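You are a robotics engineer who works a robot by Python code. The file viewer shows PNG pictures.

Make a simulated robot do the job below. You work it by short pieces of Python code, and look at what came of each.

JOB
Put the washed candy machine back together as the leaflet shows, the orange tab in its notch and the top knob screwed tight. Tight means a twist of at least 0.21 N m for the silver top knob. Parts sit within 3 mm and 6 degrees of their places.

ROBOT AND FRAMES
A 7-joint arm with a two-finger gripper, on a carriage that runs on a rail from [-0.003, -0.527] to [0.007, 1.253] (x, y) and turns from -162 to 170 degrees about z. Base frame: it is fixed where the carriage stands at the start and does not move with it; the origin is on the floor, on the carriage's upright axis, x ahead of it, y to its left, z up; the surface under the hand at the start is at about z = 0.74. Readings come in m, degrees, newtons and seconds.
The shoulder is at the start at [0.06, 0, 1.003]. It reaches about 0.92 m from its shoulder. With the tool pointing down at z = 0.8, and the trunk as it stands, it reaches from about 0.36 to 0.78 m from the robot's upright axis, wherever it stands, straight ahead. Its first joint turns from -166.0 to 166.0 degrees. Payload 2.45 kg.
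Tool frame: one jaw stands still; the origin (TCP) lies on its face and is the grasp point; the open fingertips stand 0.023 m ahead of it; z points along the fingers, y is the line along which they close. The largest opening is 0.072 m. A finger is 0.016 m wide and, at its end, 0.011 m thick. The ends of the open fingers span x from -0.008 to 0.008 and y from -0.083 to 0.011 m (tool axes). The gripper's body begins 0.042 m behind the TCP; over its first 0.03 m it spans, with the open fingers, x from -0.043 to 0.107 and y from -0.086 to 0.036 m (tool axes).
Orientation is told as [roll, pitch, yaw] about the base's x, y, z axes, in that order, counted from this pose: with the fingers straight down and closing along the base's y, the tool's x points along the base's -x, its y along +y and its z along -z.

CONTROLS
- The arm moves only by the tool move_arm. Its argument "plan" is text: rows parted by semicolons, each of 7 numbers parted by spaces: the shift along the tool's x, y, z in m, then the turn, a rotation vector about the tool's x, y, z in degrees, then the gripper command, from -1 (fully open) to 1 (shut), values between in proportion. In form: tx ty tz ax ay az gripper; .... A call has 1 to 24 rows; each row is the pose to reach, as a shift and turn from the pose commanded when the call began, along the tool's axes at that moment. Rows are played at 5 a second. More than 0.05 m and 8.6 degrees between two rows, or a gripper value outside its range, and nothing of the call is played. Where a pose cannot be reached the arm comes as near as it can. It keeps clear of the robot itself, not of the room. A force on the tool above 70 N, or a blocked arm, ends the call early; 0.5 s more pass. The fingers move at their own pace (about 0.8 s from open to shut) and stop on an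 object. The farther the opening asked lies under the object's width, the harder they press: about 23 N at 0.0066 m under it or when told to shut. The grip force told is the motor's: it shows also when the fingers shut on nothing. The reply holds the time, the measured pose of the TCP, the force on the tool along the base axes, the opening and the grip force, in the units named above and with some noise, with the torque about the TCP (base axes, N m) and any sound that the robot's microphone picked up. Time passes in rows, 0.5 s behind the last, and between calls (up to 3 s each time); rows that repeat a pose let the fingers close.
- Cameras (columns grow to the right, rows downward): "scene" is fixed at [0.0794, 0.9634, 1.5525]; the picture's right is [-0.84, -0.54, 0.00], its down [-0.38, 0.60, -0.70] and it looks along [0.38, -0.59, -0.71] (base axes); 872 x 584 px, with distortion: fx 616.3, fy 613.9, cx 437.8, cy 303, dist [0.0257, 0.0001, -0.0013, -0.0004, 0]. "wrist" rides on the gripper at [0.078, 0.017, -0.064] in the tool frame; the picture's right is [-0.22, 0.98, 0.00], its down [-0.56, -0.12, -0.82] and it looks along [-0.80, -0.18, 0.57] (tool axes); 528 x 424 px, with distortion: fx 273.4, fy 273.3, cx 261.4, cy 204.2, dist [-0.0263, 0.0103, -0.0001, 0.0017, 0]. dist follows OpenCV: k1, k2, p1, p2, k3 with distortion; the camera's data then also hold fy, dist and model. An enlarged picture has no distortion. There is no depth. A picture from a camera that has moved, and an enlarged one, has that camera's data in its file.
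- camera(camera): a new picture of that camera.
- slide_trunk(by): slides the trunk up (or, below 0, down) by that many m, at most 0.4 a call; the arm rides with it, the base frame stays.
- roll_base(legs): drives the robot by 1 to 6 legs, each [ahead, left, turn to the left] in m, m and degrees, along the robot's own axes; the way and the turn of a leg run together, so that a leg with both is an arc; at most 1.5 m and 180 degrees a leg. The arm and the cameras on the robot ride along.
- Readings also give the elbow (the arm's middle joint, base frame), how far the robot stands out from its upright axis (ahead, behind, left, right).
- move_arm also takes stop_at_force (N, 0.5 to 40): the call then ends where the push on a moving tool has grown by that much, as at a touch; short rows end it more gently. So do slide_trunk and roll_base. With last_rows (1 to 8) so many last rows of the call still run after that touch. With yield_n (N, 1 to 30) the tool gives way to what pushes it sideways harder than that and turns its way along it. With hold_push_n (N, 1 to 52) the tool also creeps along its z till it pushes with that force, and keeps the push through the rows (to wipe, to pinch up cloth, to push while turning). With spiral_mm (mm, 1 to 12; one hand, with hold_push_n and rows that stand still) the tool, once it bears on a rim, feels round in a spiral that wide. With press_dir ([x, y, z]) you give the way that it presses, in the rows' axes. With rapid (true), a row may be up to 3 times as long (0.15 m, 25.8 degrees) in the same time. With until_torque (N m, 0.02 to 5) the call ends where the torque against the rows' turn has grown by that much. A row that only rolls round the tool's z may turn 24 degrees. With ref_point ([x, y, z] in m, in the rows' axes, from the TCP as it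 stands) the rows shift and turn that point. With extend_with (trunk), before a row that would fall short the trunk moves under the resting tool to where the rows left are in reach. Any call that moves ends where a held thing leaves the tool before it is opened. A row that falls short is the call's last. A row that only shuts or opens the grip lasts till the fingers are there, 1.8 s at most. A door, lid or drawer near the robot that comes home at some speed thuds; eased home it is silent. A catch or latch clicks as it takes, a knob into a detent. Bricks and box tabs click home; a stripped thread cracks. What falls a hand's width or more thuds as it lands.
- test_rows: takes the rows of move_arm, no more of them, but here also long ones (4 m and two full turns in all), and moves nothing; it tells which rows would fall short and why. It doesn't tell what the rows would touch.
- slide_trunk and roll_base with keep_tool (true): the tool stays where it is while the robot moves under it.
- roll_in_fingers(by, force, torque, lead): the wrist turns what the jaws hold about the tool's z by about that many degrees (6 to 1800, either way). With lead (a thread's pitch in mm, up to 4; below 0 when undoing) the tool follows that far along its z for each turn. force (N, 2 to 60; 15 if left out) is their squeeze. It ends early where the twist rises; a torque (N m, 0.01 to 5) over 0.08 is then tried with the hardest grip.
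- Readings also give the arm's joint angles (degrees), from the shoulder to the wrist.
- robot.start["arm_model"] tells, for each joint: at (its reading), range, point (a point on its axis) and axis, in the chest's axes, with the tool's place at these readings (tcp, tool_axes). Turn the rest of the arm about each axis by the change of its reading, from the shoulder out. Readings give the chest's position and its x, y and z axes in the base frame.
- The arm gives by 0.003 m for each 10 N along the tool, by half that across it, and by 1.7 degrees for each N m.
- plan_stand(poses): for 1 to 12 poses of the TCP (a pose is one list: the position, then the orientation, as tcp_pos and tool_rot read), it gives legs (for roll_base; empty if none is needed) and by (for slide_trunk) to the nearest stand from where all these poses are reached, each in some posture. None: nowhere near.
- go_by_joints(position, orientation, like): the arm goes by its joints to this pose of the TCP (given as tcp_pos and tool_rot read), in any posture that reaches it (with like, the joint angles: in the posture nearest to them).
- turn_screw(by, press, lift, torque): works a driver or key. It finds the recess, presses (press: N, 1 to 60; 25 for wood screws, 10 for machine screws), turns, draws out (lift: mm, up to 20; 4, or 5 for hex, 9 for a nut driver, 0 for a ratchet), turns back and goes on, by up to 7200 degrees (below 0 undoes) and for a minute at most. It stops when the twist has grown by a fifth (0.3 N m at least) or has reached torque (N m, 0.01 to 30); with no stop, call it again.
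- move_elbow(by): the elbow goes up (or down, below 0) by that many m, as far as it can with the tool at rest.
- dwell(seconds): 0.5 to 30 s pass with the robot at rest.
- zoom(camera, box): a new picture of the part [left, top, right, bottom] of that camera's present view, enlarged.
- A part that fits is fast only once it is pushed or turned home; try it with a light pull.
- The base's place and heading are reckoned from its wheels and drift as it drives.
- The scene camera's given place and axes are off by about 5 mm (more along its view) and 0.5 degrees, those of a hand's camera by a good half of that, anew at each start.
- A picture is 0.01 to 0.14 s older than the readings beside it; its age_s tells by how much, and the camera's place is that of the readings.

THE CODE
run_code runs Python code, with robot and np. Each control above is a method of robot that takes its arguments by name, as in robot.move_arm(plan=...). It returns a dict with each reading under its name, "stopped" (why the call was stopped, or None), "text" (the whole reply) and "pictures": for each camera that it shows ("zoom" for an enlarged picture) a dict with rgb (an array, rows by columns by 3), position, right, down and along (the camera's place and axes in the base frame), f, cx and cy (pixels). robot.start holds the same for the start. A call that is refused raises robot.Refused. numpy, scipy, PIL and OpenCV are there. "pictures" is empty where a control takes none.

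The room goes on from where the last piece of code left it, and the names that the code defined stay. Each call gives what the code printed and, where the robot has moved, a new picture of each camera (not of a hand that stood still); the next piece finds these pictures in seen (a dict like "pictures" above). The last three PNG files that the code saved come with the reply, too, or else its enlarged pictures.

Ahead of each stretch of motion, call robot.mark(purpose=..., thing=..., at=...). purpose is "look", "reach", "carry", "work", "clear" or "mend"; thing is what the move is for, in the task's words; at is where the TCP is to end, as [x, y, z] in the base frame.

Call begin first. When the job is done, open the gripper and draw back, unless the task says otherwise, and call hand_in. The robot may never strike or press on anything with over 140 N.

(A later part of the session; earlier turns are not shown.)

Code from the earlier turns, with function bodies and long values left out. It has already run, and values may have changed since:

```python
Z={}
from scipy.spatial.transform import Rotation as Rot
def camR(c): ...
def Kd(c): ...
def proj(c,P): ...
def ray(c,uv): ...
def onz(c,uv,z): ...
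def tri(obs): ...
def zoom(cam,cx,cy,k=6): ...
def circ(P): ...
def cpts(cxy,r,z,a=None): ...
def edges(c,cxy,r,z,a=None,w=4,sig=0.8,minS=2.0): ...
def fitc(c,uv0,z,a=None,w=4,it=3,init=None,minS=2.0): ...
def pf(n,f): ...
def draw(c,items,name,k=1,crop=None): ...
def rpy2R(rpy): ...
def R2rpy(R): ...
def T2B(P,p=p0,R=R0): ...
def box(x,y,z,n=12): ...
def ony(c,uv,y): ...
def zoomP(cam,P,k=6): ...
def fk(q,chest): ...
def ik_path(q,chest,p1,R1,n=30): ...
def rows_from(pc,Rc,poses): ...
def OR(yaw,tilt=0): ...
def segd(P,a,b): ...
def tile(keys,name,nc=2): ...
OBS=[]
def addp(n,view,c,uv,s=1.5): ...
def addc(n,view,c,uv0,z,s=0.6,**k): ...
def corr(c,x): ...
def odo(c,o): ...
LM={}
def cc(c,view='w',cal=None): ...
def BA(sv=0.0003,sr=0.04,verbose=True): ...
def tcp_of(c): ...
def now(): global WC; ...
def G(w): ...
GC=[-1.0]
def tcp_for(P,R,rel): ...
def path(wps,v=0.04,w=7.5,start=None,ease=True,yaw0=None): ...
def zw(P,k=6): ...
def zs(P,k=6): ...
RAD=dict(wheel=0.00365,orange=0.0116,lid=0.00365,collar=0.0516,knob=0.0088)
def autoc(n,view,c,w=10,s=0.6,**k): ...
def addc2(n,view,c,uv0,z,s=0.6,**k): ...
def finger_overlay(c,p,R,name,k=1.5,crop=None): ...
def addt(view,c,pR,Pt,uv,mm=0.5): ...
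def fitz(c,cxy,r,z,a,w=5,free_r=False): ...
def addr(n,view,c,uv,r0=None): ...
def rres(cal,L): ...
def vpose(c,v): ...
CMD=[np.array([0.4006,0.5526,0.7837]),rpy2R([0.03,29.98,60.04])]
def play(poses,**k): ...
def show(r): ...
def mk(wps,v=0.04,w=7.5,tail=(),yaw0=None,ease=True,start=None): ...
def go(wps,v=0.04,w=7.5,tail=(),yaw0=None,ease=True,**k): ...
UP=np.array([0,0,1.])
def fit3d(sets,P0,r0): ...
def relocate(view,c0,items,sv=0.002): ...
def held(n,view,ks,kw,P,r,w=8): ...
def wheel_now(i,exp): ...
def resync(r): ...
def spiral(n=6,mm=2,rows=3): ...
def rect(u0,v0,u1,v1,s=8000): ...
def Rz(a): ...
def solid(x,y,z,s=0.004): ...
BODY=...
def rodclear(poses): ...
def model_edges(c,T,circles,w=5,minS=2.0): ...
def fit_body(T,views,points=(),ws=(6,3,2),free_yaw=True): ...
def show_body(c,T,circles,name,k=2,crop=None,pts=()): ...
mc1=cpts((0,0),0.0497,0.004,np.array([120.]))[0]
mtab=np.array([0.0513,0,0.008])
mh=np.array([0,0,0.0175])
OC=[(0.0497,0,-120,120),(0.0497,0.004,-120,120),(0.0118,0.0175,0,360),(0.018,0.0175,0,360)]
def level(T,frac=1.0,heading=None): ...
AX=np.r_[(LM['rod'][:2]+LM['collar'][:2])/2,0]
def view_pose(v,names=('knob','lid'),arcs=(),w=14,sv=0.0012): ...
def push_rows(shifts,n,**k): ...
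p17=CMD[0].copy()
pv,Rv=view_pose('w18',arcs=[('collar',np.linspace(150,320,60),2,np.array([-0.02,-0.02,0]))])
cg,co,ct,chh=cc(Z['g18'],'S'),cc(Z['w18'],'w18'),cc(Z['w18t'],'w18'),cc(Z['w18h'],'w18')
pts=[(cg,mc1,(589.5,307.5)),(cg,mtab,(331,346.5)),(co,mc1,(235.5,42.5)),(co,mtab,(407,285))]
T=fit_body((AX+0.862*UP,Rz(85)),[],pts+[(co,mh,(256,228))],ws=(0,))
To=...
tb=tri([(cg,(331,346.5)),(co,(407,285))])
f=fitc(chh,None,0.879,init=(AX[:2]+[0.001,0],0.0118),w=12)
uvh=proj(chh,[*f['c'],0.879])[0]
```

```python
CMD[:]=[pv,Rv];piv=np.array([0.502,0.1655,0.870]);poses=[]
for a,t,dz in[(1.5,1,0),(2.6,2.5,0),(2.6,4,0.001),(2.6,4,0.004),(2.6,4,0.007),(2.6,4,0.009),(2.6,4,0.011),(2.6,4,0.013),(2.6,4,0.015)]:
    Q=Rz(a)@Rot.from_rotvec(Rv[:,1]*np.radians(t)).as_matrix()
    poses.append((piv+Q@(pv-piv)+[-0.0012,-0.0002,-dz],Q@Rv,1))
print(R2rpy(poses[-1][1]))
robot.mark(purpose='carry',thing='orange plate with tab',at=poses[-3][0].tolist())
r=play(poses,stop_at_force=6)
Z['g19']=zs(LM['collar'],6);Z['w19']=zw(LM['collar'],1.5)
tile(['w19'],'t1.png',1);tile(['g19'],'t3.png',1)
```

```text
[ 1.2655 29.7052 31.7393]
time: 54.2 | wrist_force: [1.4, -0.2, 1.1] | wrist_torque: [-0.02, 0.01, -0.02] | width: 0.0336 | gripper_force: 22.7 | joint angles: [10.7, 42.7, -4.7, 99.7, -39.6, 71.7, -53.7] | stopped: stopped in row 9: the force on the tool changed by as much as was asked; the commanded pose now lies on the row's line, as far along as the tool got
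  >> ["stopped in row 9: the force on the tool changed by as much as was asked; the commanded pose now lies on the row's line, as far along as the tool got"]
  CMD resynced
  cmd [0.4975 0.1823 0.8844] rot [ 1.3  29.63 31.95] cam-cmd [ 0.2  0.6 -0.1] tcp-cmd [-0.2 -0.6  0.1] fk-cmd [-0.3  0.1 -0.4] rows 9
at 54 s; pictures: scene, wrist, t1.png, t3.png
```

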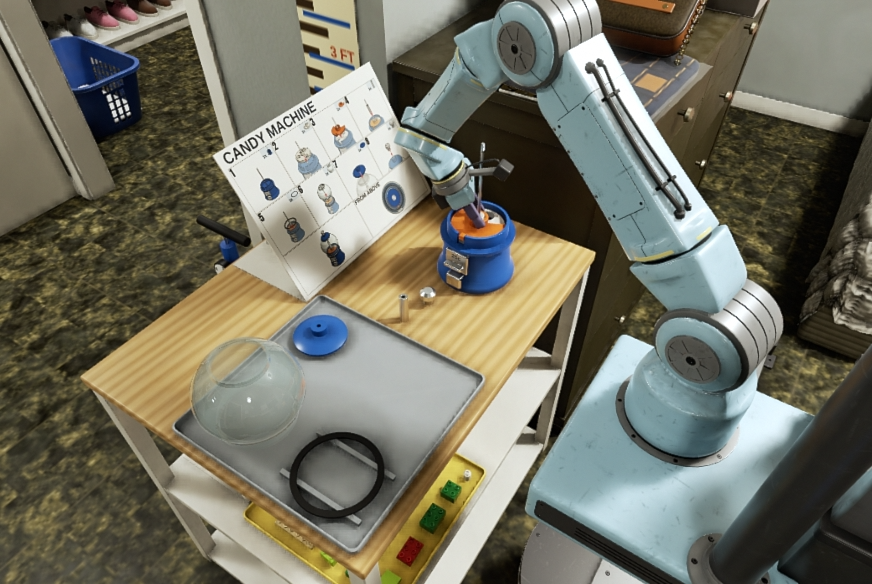

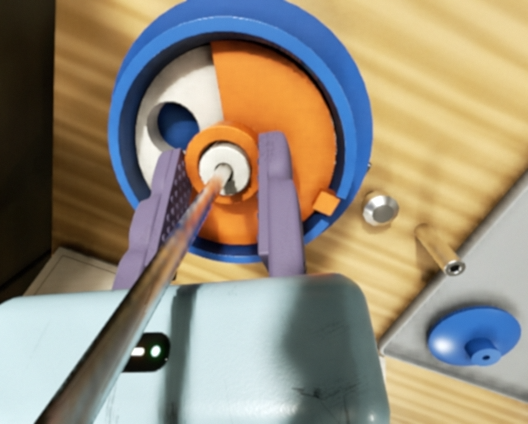

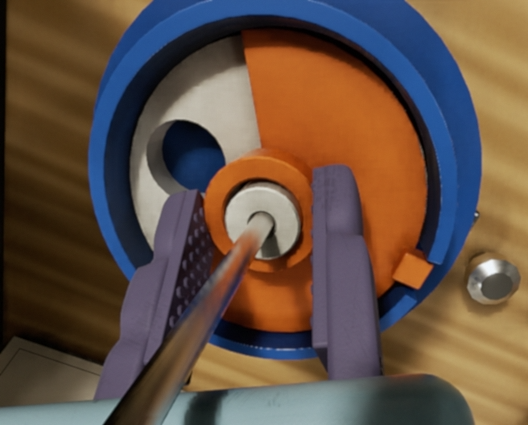

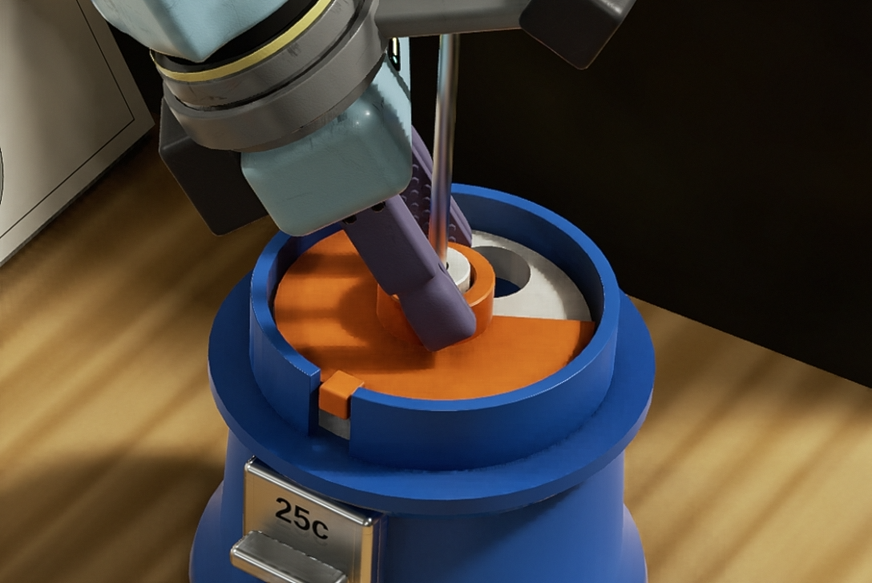

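```python
def fingers(g):
    w=0.036*(1-g);return np.vstack([solid((-.008,.008),(0,.012),(-.042,.023)),solid((-.008,.008),(-w-.012,-w),(-.042,.023))])
def rodclear(poses,fing=False):
    out=[]
    for p,R,g in poses:
        P=T2B(fingers(g) if fing else BODY,p,R);out.append(np.sqrt(((P[:,:2]-LM['rod'][:2])**2).sum(1)+np.maximum(P[:,2]-LM['rod'][2],0)**2).min()-0.003)
    return (np.array(out)*1e3).round(0)
ck=cc(Z['knob'],'S');print(LM['sleeve'],'sleeve bottom',fitz(ck,LM['sleeve'][:2],0.008,0.742,np.linspace(70,180,30)))
p,R=CMD[0].copy(),CMD[1].copy();e=R2rpy(R)
ES=[0,30,32];RS=rpy2R(ES)
ps=tcp_for(LM['sleeve']-0.026*UP,RS,[-0.006,-0.008-0.0008,0.023])
p1=p+0.003*R[:,1]
rel=[(p,R,G(0.044)),(p1,R,G(0.047))]
poses=mk([(p1+0.001*R[:,1]-0.045*R[:,2],e,G(0.047)),(np.array([0.55,0.245,0.935]),ES,G(0.042)),(ps-0.055*RS[:,2]+0.005*RS[:,1],ES,G(0.032))],start=(p1,R),v=0.032)
print(rodclear(rel+poses),rodclear(rel+poses,True),np.array([x[0] for x in poses]))
if min(rodclear(rel+poses).min(),rodclear(rel+poses,True).min())>6:
    robot.mark(purpose='clear',thing='orange plate with tab',at=p1.tolist())
    r=play(rel)
    robot.mark(purpose='reach',thing='steel sleeve',at=ps.tolist())
    r=play(poses)
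    Z['w20s']=zw(LM['sleeve']-0.02*UP,4);Z['b20']=zoom('scene',478,228,6)
    tile(['w20s'],'t1.png',1);tile(['b20'],'t3.png',1)
```

```text
[0.5399 0.3531 0.7994] sleeve bottom (np.float64(0.7406412498925742), 0.008, np.float64(0.05339446788007844), 30)
[  7.   7.  10.  14.  21.  40.  66.  92. 116. 140. 161. 175. 180.] [ 13.  16.  -2.  16.  32.  52.  73.  94. 115. 136. 157. 174. 180.] [[0.499  0.1855 0.8944]
 [0.5087 0.1916 0.9166]
 [0.5278 0.2089 0.9295]
 [0.5452 0.2323 0.9343]
 [0.5526 0.2606 0.9333]
 [0.5563 0.2881 0.9233]
 [0.5587 0.3132 0.9079]
 [0.5602 0.3364 0.8896]
 [0.561  0.3581 0.8695]
 [0.5613 0.3757 0.8515]
 [0.5613 0.3828 0.844 ]]
at 54 s; pictures: none, as the robot has not moved
```

```python
GC[0]=rel[-1][2]
poses=mk([(p1+0.001*R[:,1]-0.045*R[:,2],e,G(0.047)),(np.array([0.55,0.245,0.935]),ES,G(0.042)),(ps-0.055*RS[:,2]+0.005*RS[:,1],ES,G(0.032))],start=(p1,R),v=0.032)
print(rodclear(rel+poses),rodclear(rel+poses,True))
if min(rodclear(rel+poses).min(),rodclear(rel+poses,True).min())>6:
    robot.mark(purpose='clear',thing='orange plate with tab',at=p1.tolist())
    r=play(rel)
    robot.mark(purpose='reach',thing='steel sleeve',at=ps.tolist())
    r=play(poses)
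    Z['w20s']=zw(LM['sleeve']-0.02*UP,4);Z['b20']=zoom('scene',478,228,6)
    tile(['w20s'],'t1.png',1);tile(['b20'],'t3.png',1)
```

```text
[  7.   7.  10.  14.  21.  40.  66.  92. 116. 140. 161. 175. 180.] [ 13.  16.  15.  16.  32.  52.  73.  94. 115. 136. 157. 174. 180.]
time: 55.1 | wrist_force: [-0.3, -0.1, -0.7] | wrist_torque: [0.01, 0.0, 0.03] | width: 0.0463 | gripper_force: 0.1 | joint angles: [10.4, 42.4, -4.7, 100.4, -39.5, 71.4, -53.3] | stopped: None
  cmd [0.496  0.1848 0.8845] rot [ 1.16 29.63 31.9 ] cam-cmd [-0.3 -0.4  0.3] tcp-cmd [-0.4  0.1  0. ] fk-cmd [-1.2  0.9 -0.3] rows 2
time: 57.8 | wrist_force: [0.0, 0.0, -0.4] | wrist_torque: [0.03, 0.03, 0.01] | width: 0.0316 | gripper_force: 0.1 | joint angles: [-7.8, 51.5, 0.1, 88.5, -36.4, 80.5, -39.5] | stopped: None
  cmd [0.5613 0.3828 0.844 ] rot [-0.5  29.93 31.63] cam-cmd [-1.8 -0.2  1. ] tcp-cmd [-1.4  0.4  0.1] fk-cmd [-1.7  0.9  0. ] rows 11
at 58 s; pictures: scene, wrist, t1.png, t3.png
```

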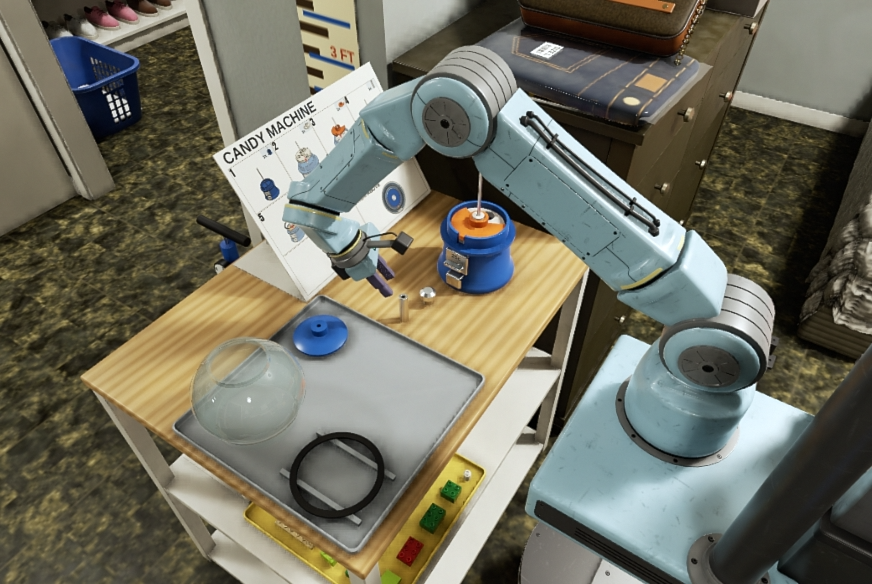

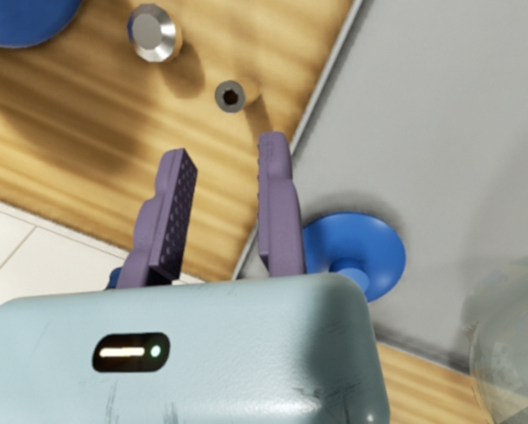

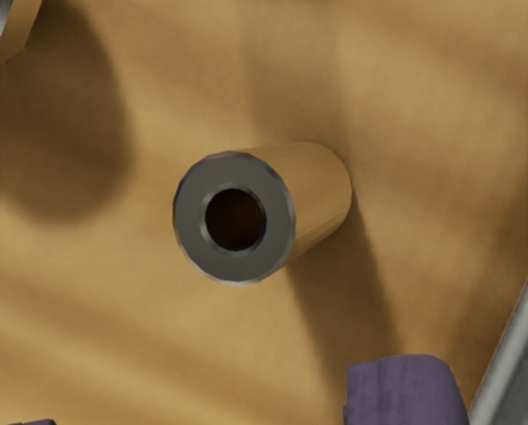

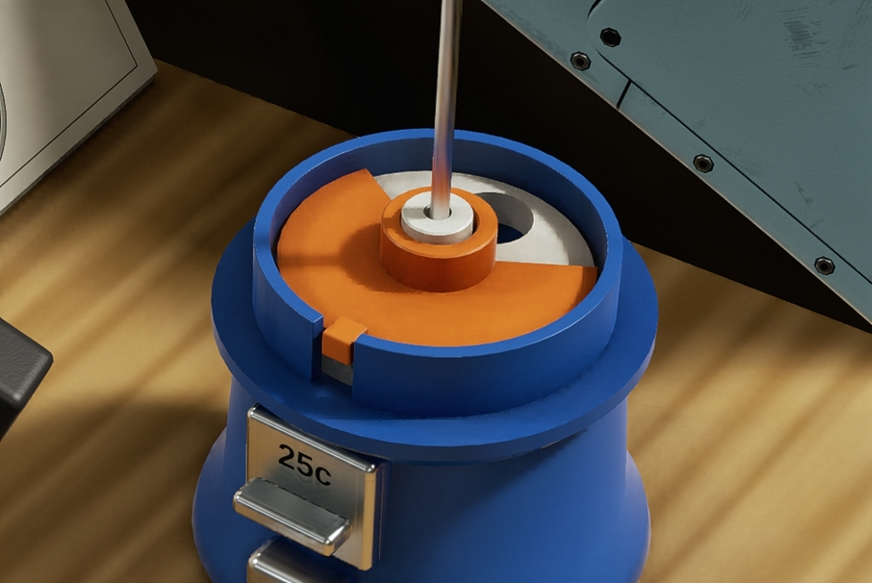

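```python
Z['w20k']=zw(LM['knob'],6);Z['w20l']=zw(LM['lid']-0.02*UP,4)
RAD['sleeve']=0.008
autoc('knob','w20',Z['w20k'],w=14,s=1);addp('sleeve','w20',Z['w20s'],(233.5,218.5),1.2)
BA(sv=0.001,sr=0.08,verbose=False)
pv,Rv=vpose(Z['w20s'],'w20');print(pv,(pv-CMD[0])*1e3,LM['sleeve'],LM['knob'])
CMD[:]=[pv,Rv]
ps=tcp_for(LM['sleeve']-0.026*UP,RS,[-0.006,-0.008-0.0005,0.023])
r=go([(ps-0.008*RS[:,2]+0.004*RS[:,1],ES,G(0.032)),(ps,ES,G(0.028))],v=0.014,tail=(G(0.021),1.0))
Z['w21s']=zw(LM['sleeve']-0.02*UP,3.5);Z['g21']=zs(LM['sleeve'],6)
tile(['w21s','w20k','w20l'],'t1.png',3);tile(['g21'],'t3.png',1)
```

```text
knob/w20       c=[0.528  0.2919] d=17.56mm z=0.7708 rms=0.09 n=119
S [ 3.6361 -7.7458 -6.409 ] [-0.2918 -0.161  -0.2899] 
W [-0.0736 -1.1122 -3.2758] [-0.1556  0.069   0.1621] +- [0.3837 0.3159 0.6427] 
O [ 0.     -0.0008  0.0015] cost 30.483354927385776 91
[0.5602 0.3831 0.845 ] [-1.0901  0.3469  1.0474] [0.5398 0.3531 0.7995] [0.5287 0.2925 0.7709]
time: 60.2 | wrist_force: [-0.7, -0.1, 0.2] | wrist_torque: [-0.03, 0.02, 0.04] | width: 0.0142 | gripper_force: 23.0 | joint angles: [-6.0, 54.5, 0.0, 93.1, -34.5, 71.2, -35.9] | stopped: None
  >> ['mean force: [-0.21, 0.21, -0.07]']
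  cmd [0.5407 0.3636 0.7964] rot [ 0.2  30.03 32.15] cam-cmd [ 0.4 -0.  -0.1] tcp-cmd [0.4 0.7 0.8] fk-cmd [-0.3  0.7 -0.1] rows 8
at 60 s; pictures: scene, wrist, t1.png, t3.png
```

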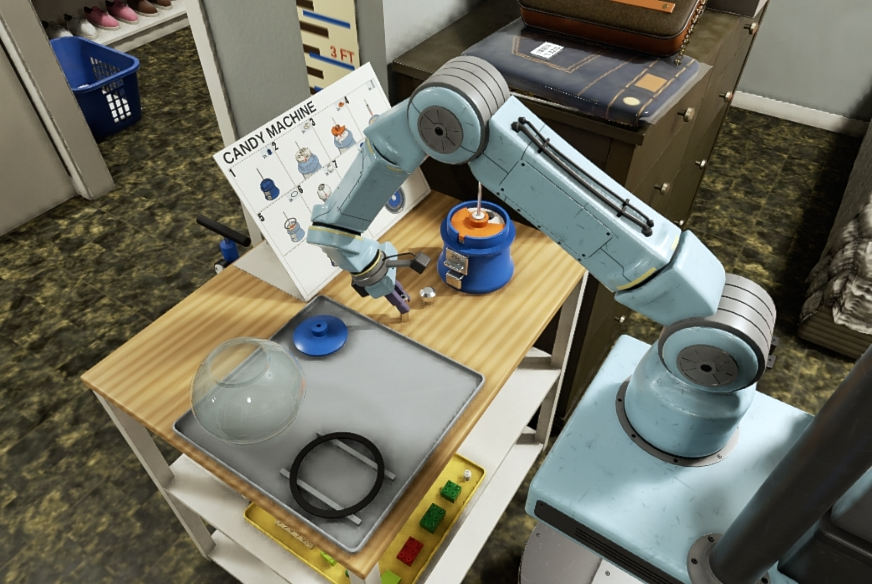

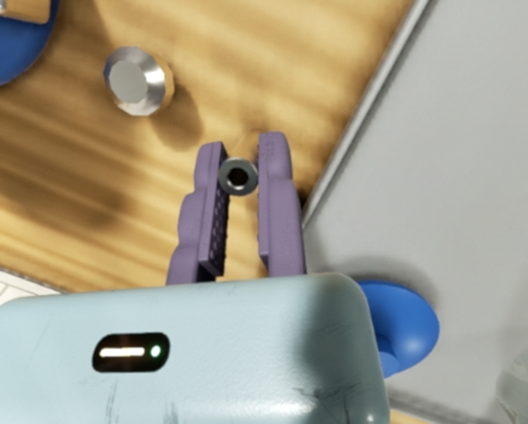

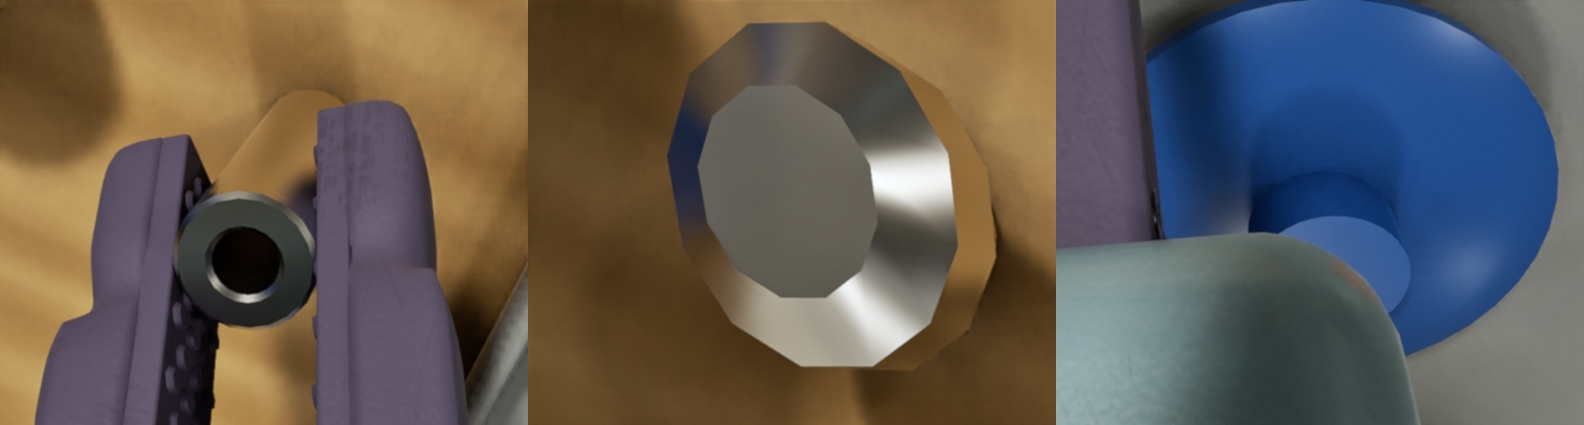

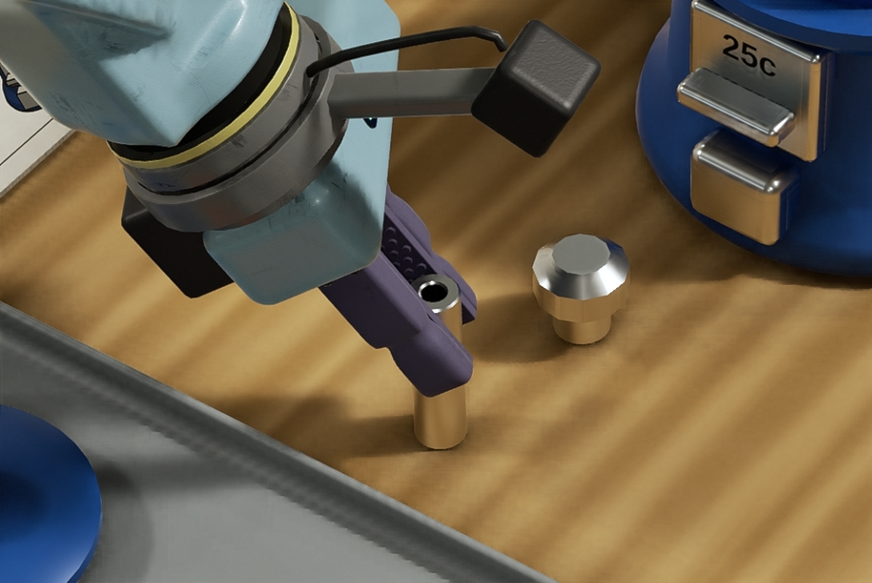

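```python
offS=CMD[0]-np.r_[LM['sleeve'][:2]+0.001*RS[:2,1],0.7407]
pt=LM['rod']+offS+[0.008,0.007,0.008]
robot.mark(purpose='carry',thing='steel sleeve',at=(AX+0.873*UP+offS).tolist())
poses=mk([(ps+[0,-0.004,0.06],ES,1),(np.array([0.53,0.27,1.04]),ES,1),(pt+[0.004,0.02,0.008],ES,1),(pt,ES,1)])
print(rodclear(poses))
r=play(poses)
Pb=CMD[0]-offS
Z['w22s']=zw(Pb+0.015*UP,3.5);Z['w22b']=zw(Pb,6);Z['g22']=zs(Pb+0.02*UP,6)
tile(['w22s','w22b'],'t1.png');draw(Z['g22'],[],'t3.png',k=3,crop=(330,130,560,440))
```

```text
[153. 151. 147. 138. 126. 112. 103. 103. 110. 118. 112. 103.]
time: 63.1 | wrist_force: [0.0, 0.0, -0.3] | wrist_torque: [-0.03, 0.02, 0.0] | width: 0.0142 | gripper_force: 23.3 | joint angles: [8.3, 29.6, -7.8, 84.7, -51.2, 105.2, -77.4] | stopped: None
  cmd [0.5103 0.182  1.0844] rot [ 0.24 29.91 32.07] cam-cmd [ 2.3 -1.7 -1.4] tcp-cmd [ 1.2 -1.3  0.3] fk-cmd [ 1.4 -1.7 -2.3] rows 12
at 63 s; pictures: scene, wrist, t1.png, t3.png
```

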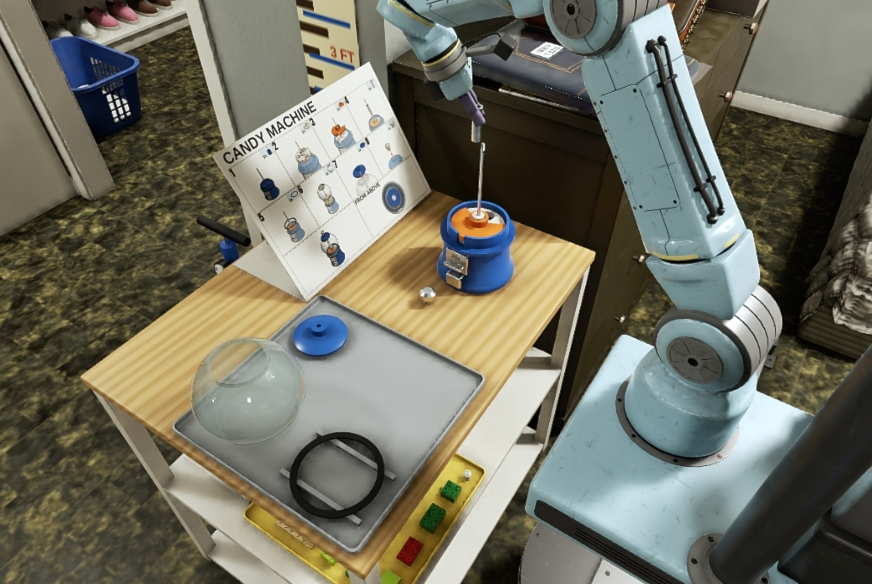

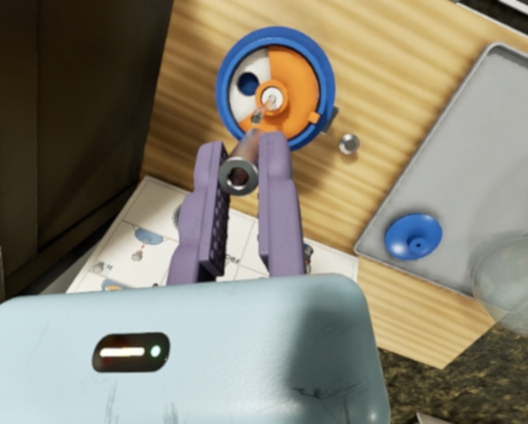

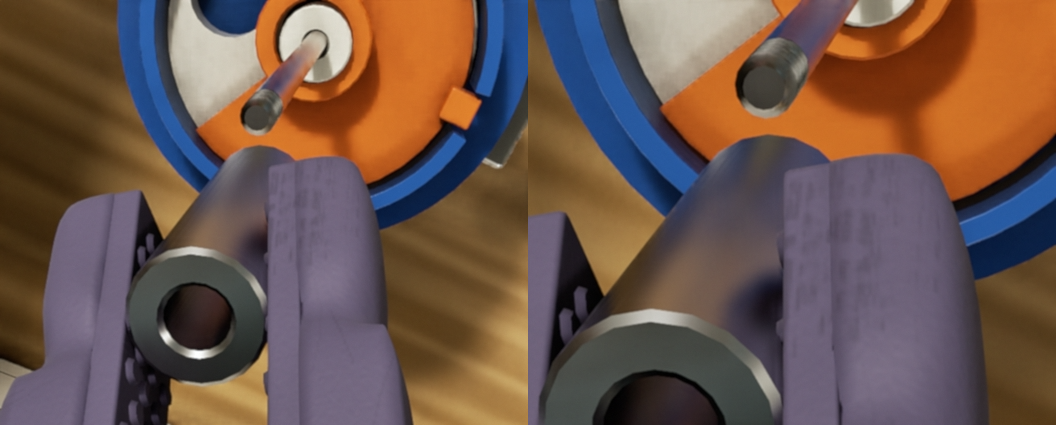

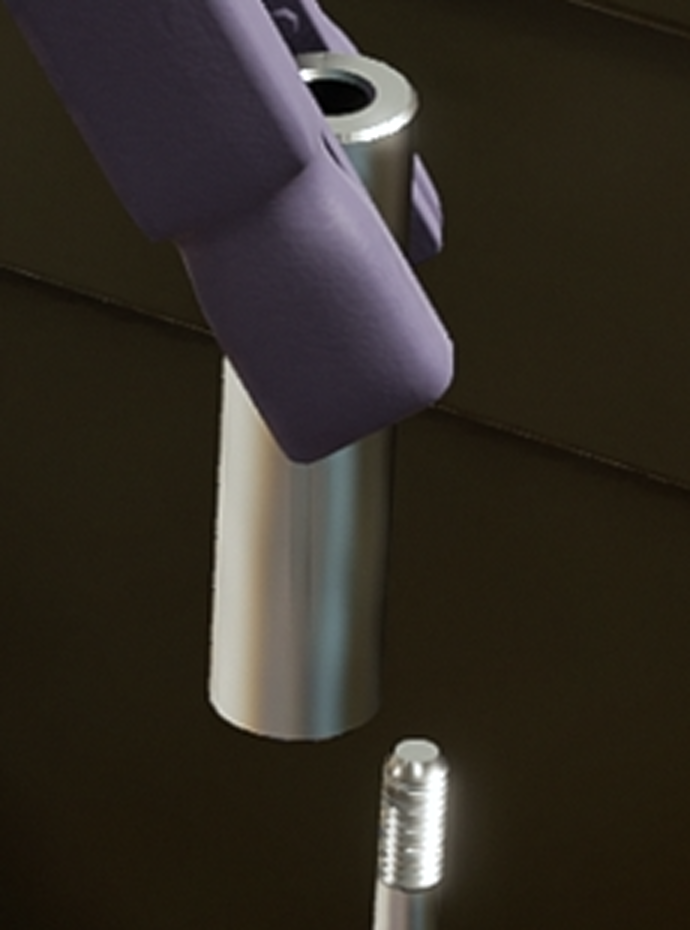

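```python
Z['w22c']=zw(LM['collar'],3.3);Z['w22k']=zw(LM['knob']);Z['w22l']=zw(LM['lid'])
autoc('collar','w22',Z['w22c'],w=6);addr('collar','w22',Z['w22c'],OBS[-1][3]);autoc('knob','w22',Z['w22k'],w=12);autoc('lid','w22',Z['w22l'],w=9)
addp('rod','w22',Z['w22b'],(235.3,88),1);addp('rod','S',Z['g22'],(330+417/3-.33,130+750/3-.33),0.7)
BA(sv=0.001,sr=0.08,verbose=False)
pv,Rv=vpose(Z['w22b'],'w22');print((pv-CMD[0])*1e3,LM['rod'],LM['collar'])
cg,c1,c2=cc(Z['g22'],'S'),cc(Z['w22s'],'w22'),cc(Z['w22b'],'w22')
top=tri([(cg,(330+333/3-.33,130+92/3-.33)),(c1,(196.5,318))]);print('top',top)
T0=(top[0]-0.0588*UP,np.eye(3))
Ts=fit_body(T0,[(cg,[(0.008,0,45,195)]),(c2,[(0.008,0,150,250)])],[(cg,[0,0,0.0588],(330+333/3-.33,130+92/3-.33)),(c1,[0,0,0.0588],(196.5,318))],ws=(7,4,3),free_yaw=False)
print('rod-sleeve',(LM['rod']-Ts[0])*1e3)
SC=[(0.008,0,0,360),(0.008,0.0583,0,360)]
show_body(cg,Ts,SC,'o1.png',k=3,crop=(330,130,560,440));draw(c2,[T2B(cpts((0,0),0.008,0),*Ts),cpts(LM['rod'],0.002,LM['rod'][2],np.arange(0,360,20))],'o2.png',k=2)
```

```text
collar/w22     c=[0.5011 0.1648] d=103.55mm z=0.8636 rms=0.05 n=98
knob/w22       c=[0.529 0.292] d=17.44mm z=0.7709 rms=0.09 n=120
lid/w22        c=[0.6334 0.4728] d=7.25mm z=0.7787 rms=0.02 n=120
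S [ 3.6119 -7.7102 -6.3404] [-0.2891 -0.1593 -0.2865] 
W [-0.1117 -1.1211 -3.3039] [-0.1631  0.0861  0.1576] +- [0.3746 0.311  0.6385] 
O [-0.0002 -0.0008  0.0012] cost 32.5454694189151 96
[ 2.3235 -1.5953 -1.372 ] [0.5009 0.1653 1.0208] [0.501  0.1654 0.8636]
top (array([0.5105, 0.1705, 1.0857]), array([0., 0.]))
body [0.511  0.1707 1.0263] axis lean deg [-0.26 -0.15] heading -0.0 med px 0.24
rod-sleeve [-10.1006  -5.3566  -5.4486]
at 63 s; pictures: o1.png, o2.png
```

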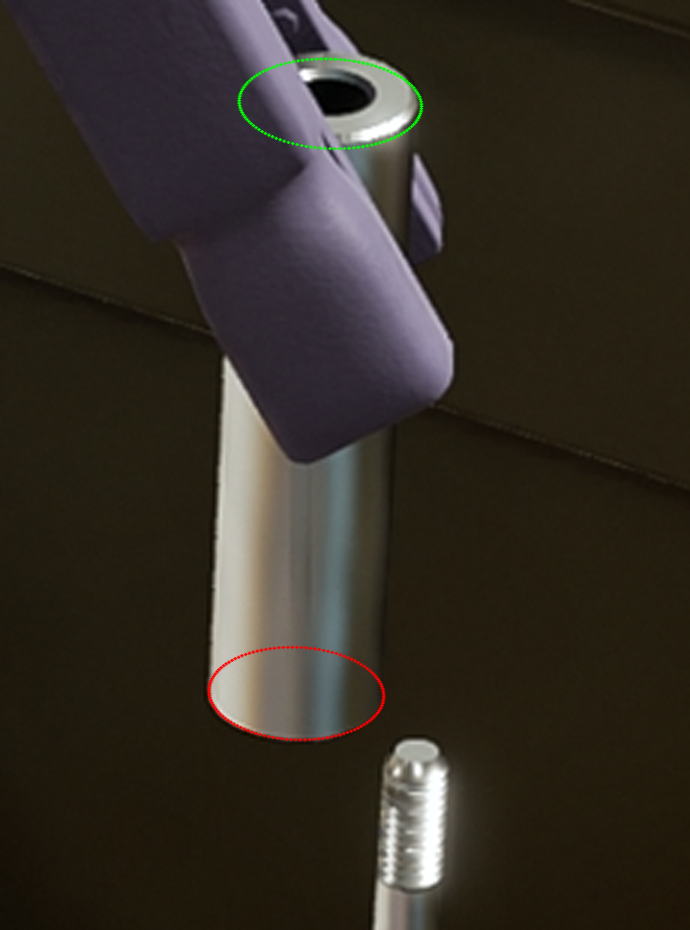

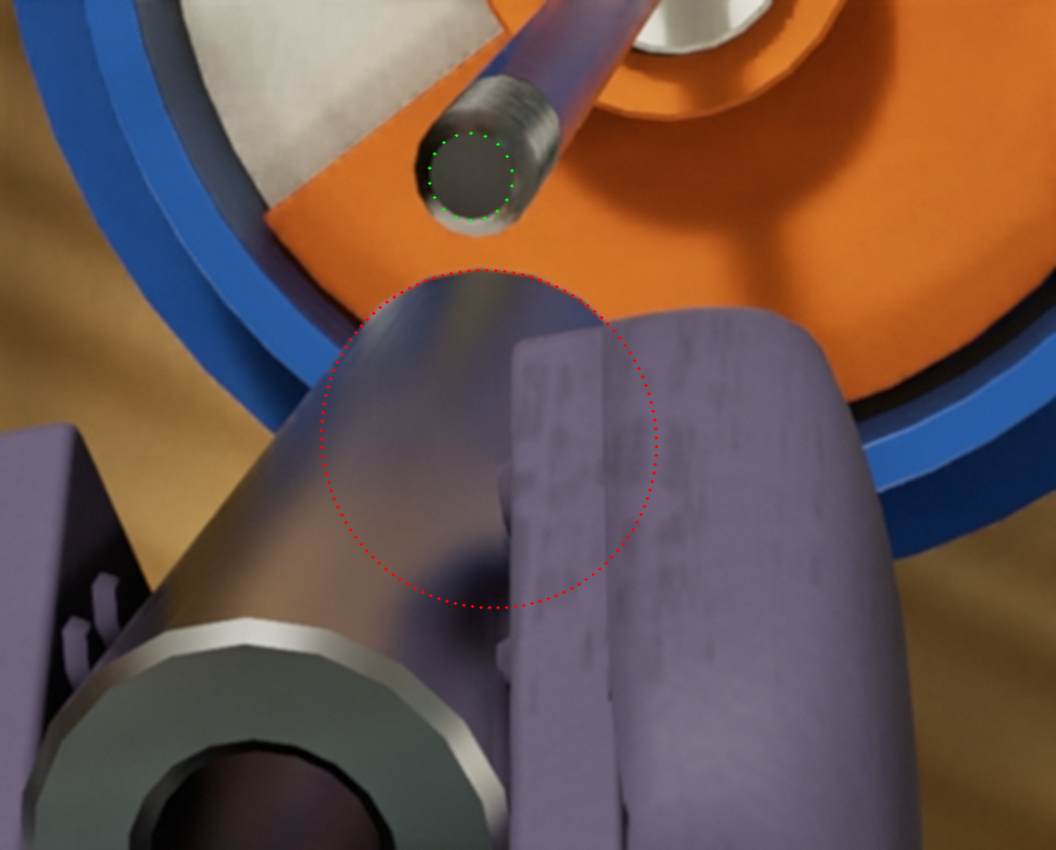

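```python
relS=Rv.T@(Ts[0]-[0.0001,0.0001,0]-pv);pa=pv.copy()
pc=CMD[0].copy();d=np.array([-0.010,-0.0056,-0.002])
r=play([(pc+d*s,RS,1) for s in(0.4,0.8,1)])
def pose_top(v,names=('collar','knob','lid')):
    items=[]
    for n in names:
        c=zw(LM[n],3.0 if n=='collar' else 6)
        if items: relocate(v,None,items,0.0012)
        d=cc(c,v);f=fitc(d,None,LM[n][2],init=(LM[n][:2],RAD[n]),w=6,it=4)
        if abs(f['r']/RAD[n]-1)>0.05: print('BAD',n,f['r']);continue
        if n=='collar':
            for a in(0.,90.,180.,270.): items.append((cpts(LM[n],RAD[n],LM[n][2],np.array([a]))[0],c,proj(d,cpts(f['c'],f['r'],LM[n][2],np.array([a])))[0],0.5))
        else: items.append((LM[n],c,proj(d,[*f['c'],LM[n][2]])[0],0.8))
    s=relocate(v,None,items,0.0012);pv,Rv=vpose(WC,v);print(v,'pose',pv,R2rpy(Rv).round(2),'res',s.fun[:-6].round(1));return pv,Rv
RAD['collar']=0.05185
def sleeve_now(v):
    pv,Rv=pose_top(v,('knob','collar','lid'));P=pv+Rv@relS;print('wrist: rod-sleeve',(LM['rod']-P)*1e3)
    Z[v+'g']=zs(P+0.02*UP,6);cg=cc(Z[v+'g'],'S');u=proj(cg,P)[0].astype(int)
    draw(cg,[cpts(P,0.008,P[2],np.arange(0,360,10))],'o1.png',k=5,crop=(u[0]-70,u[1]-70,u[0]+70,u[1]+90))
    return pv,Rv,P
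pv,Rv,P=sleeve_now('w23')
```

```text
time: 64.2 | wrist_force: [0.5, 1.2, -0.6] | wrist_torque: [0.03, -0.04, 0.01] | width: 0.0142 | gripper_force: 23.4 | joint angles: [8.8, 28.6, -7.9, 86.7, -50.8, 103.5, -76.8] | stopped: None
  cmd [0.5003 0.1764 1.0824] rot [ 0.24 30.   32.16] cam-cmd [ 2.5 -1.4 -2.2] tcp-cmd [ 2.6 -1.1 -1.9] fk-cmd [ 2.6 -0.7 -1.7] rows 3
w23 pose [0.504  0.1761 1.0808] [ 0.21 29.98 32.11] res [-0.8 -0.   0.2  0.4  0.6  0.1  0.2 -0.4 -0.1  0.1 -0.1  0.2]
wrist: rod-sleeve [-1.3806 -0.9107 -3.2344]
at 64 s; pictures: scene, wrist, o1.png
```

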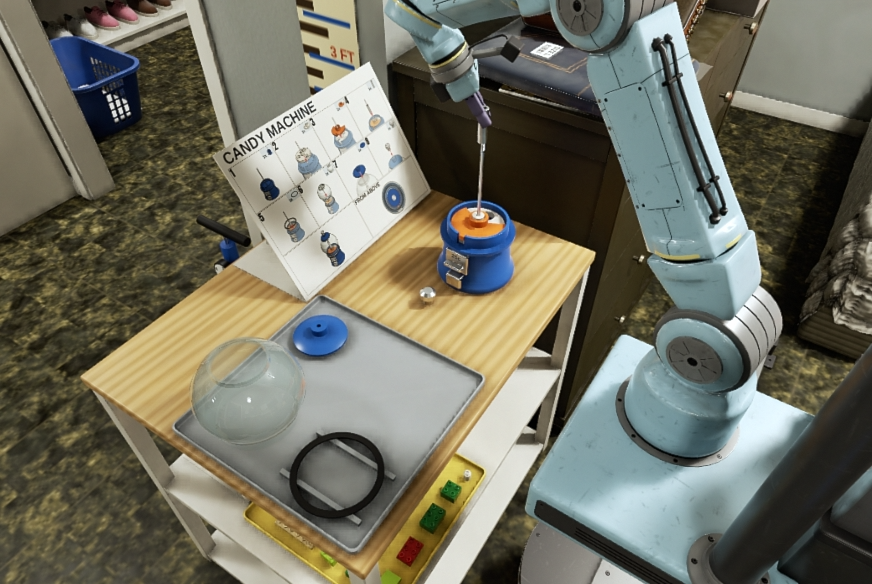

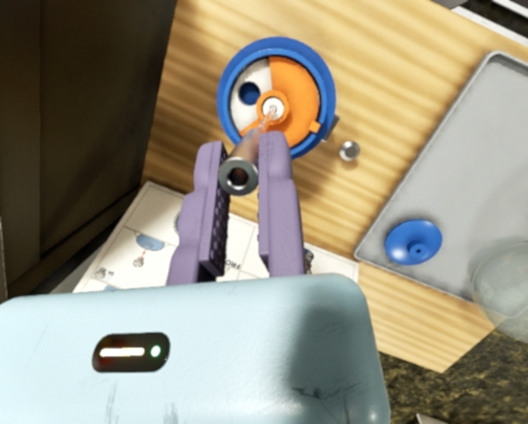

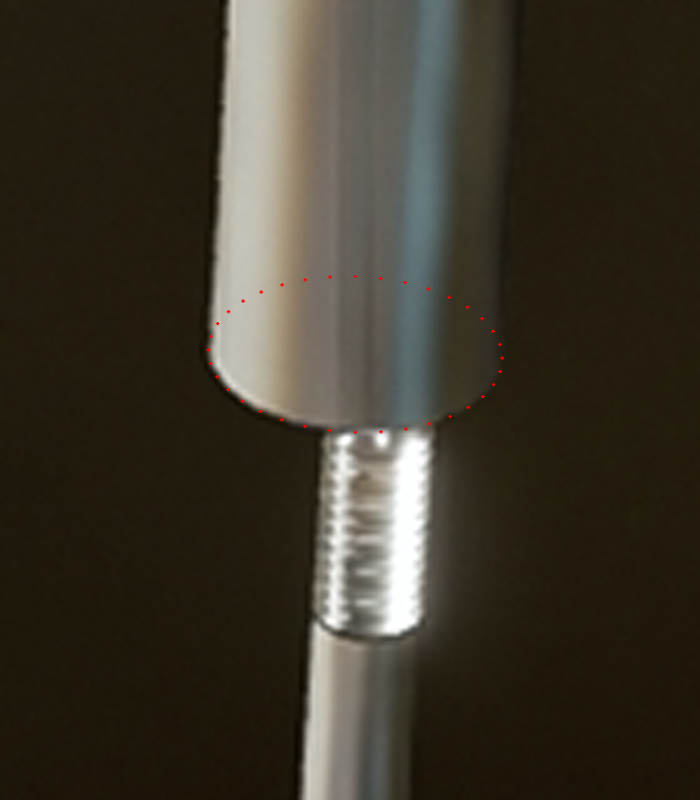

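```python
pc=CMD[0].copy()
r=play([(pc+[-0.0011,-0.0008,-0.001],RS,1)]+[(pc+[-0.0011,-0.0008,-d],RS,1) for d in(0.003,0.006,0.011)],stop_at_force=5)
pv,Rv,P=sleeve_now('w24')
```

```text
time: 65.3 | wrist_force: [-1.3, 0.0, -0.9] | wrist_torque: [0.02, -0.02, -0.01] | width: 0.0142 | gripper_force: 22.7 | joint angles: [9.1, 29.1, -7.7, 88.1, -49.7, 101.1, -75.2] | stopped: None
  cmd [0.4992 0.1756 1.0714] rot [ 0.26 29.88 32.13] cam-cmd [ 2.3 -1.1 -1.7] tcp-cmd [ 2.4 -1.4 -1.9] fk-cmd [ 2.6 -1.1 -3. ] rows 4
w24 pose [0.5021 0.1744 1.0695] [ 0.21 29.9  32.06] res [-0.5 -0.3  0.2  0.6  0.7  0.2  0.2 -0.4 -0.3  0.1 -0.5  0. ]
wrist: rod-sleeve [0.4695 0.7427 8.0655]
at 65 s; pictures: scene, wrist, o1.png
```

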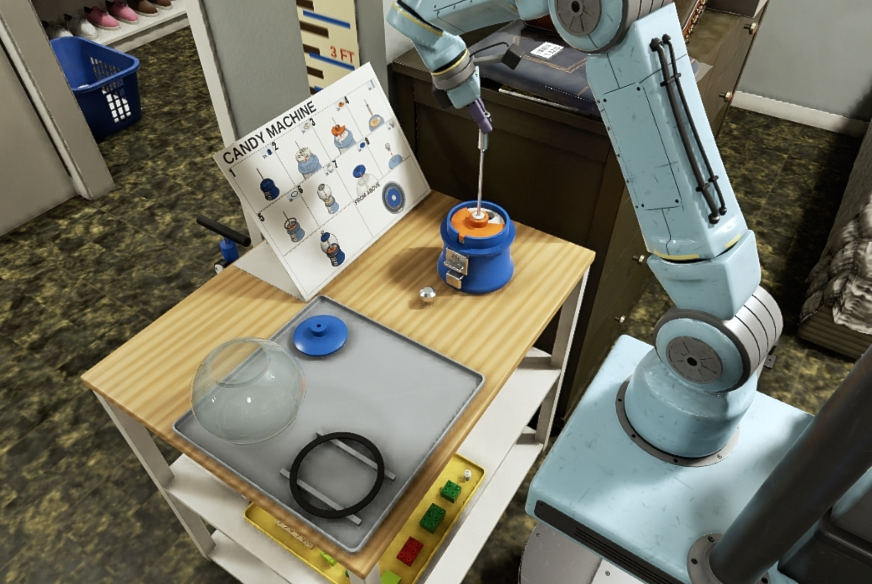

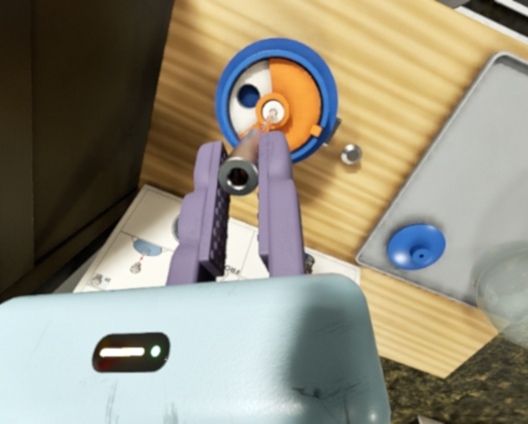

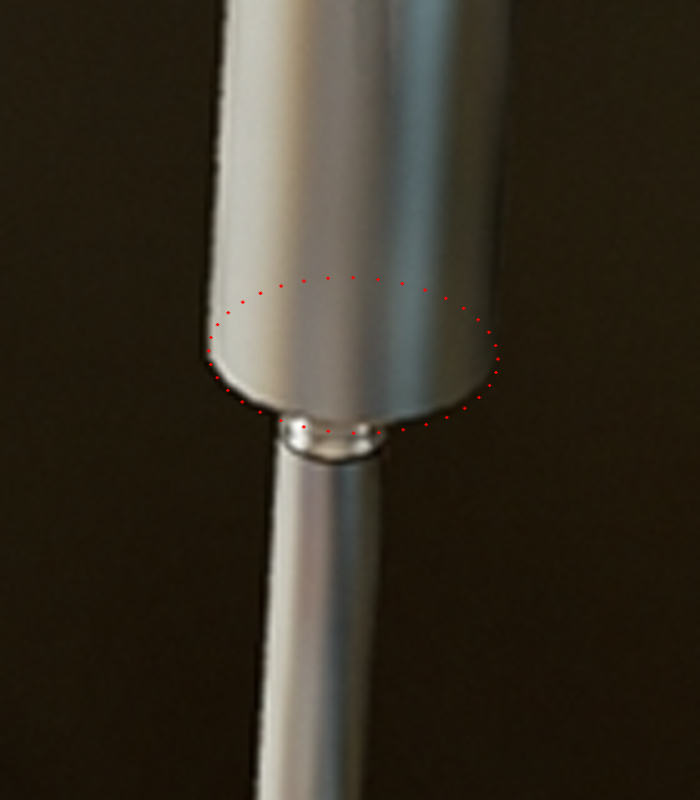

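```python
r=push_rows([np.array([0.0008,0.0014,0])*s for s in(0.3,0.5,0.65,0.75,0.85,0.95,1,1,1,1)],3)
pv,Rv,P=sleeve_now('w25')
```

```text
time: 67.7 | wrist_force: [-0.7, 0.7, -1.4] | wrist_torque: [0.01, 0.02, 0.01] | width: 0.0142 | gripper_force: 22.4 | joint angles: [9.1, 29.5, -7.5, 89.0, -49.0, 99.4, -73.8] | stopped: None
  >> ['mean force: [-0.2, -0.06, -0.71]']
  now [0.5023 0.1758 1.0601] [ 0.22 29.92 32.22]
w25 pose [0.5027 0.1763 1.0601] [ 0.17 29.93 32.12] res [-0.3 -0.5  0.5  0.4  0.7 -0.1  0.  -0.4 -0.1  0.3 -0.9  0.5]
wrist: rod-sleeve [-0.1729 -1.0384 17.5428]
at 68 s; pictures: scene, wrist, o1.png
```

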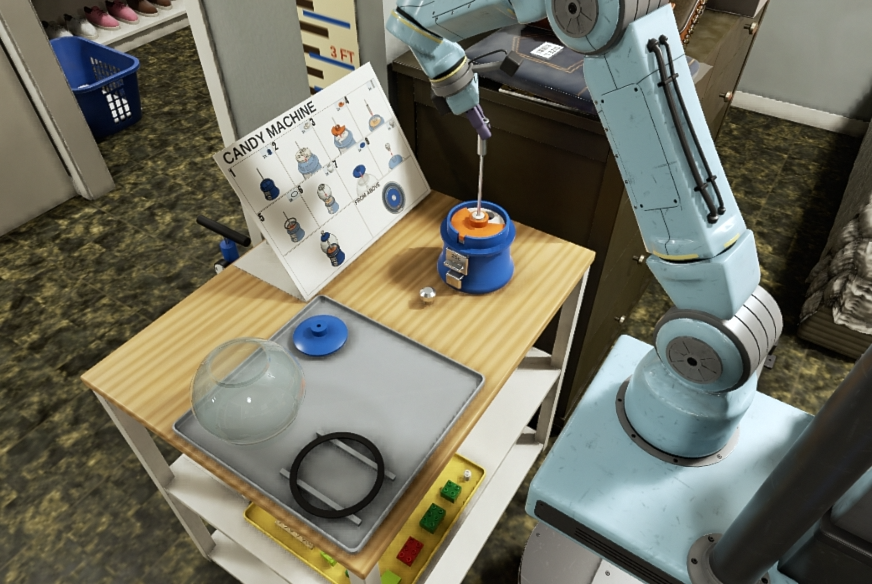

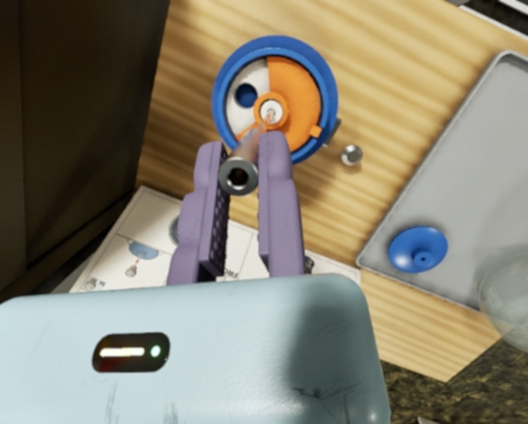

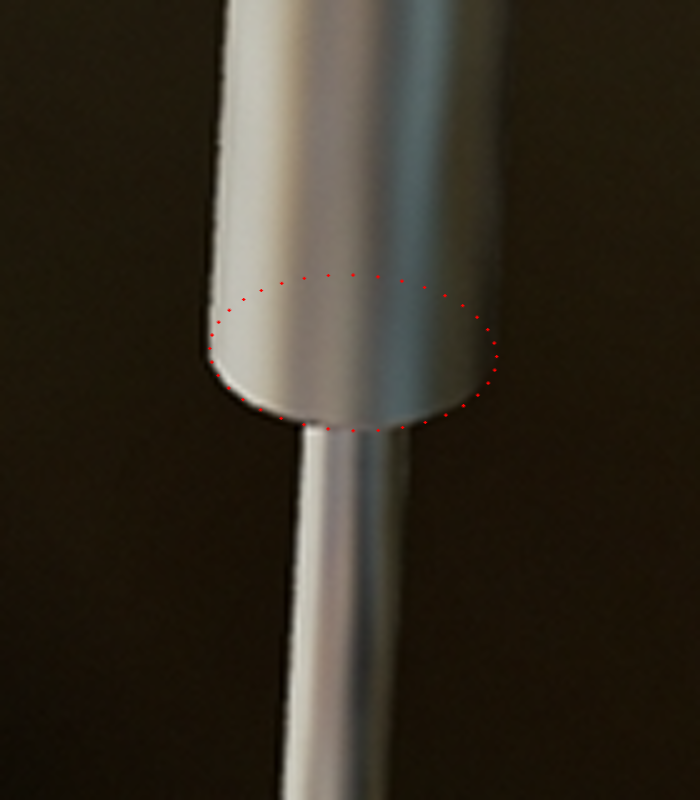

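```python
pc=CMD[0].copy();Rk=rpy2R([0.1,29.97,32.1]);CMD[1]=Rk
r=play([(pc+[-0.0001,-0.0004,-d],Rk,1) for d in(0.01,0.04,0.07,0.1,0.12,0.127,0.130,0.133,0.136)],stop_at_force=7)
Z['g26']=zs(LM['collar']+0.03*UP,6);tile(['g26'],'t3.png',1);print(CMD[0]+CMD[1]@relS)
```

```text
time: 73.9 | wrist_force: [0.5, 0.1, 0.1] | wrist_torque: [-0.02, -0.07, 0.02] | width: 0.0142 | gripper_force: 23.4 | joint angles: [10.1, 38.7, -5.8, 97.7, -41.9, 77.9, -58.4] | stopped: stopped in row 9: the force on the tool changed by as much as was asked; the commanded pose now lies on the row's line, as far along as the tool got
  >> ["stopped in row 9: the force on the tool changed by as much as was asked; the commanded pose now lies on the row's line, as far along as the tool got"]
  CMD resynced
  cmd [0.502  0.1759 0.9315] rot [ 0.03 29.92 32.02] cam-cmd [-0.1 -0.5  0.2] tcp-cmd [ 0.1  0.5 -0.2] fk-cmd [-0.5  0.6 -1.2] rows 9
[0.5004 0.1658 0.8748]
at 74 s; pictures: scene, wrist, t3.png
```

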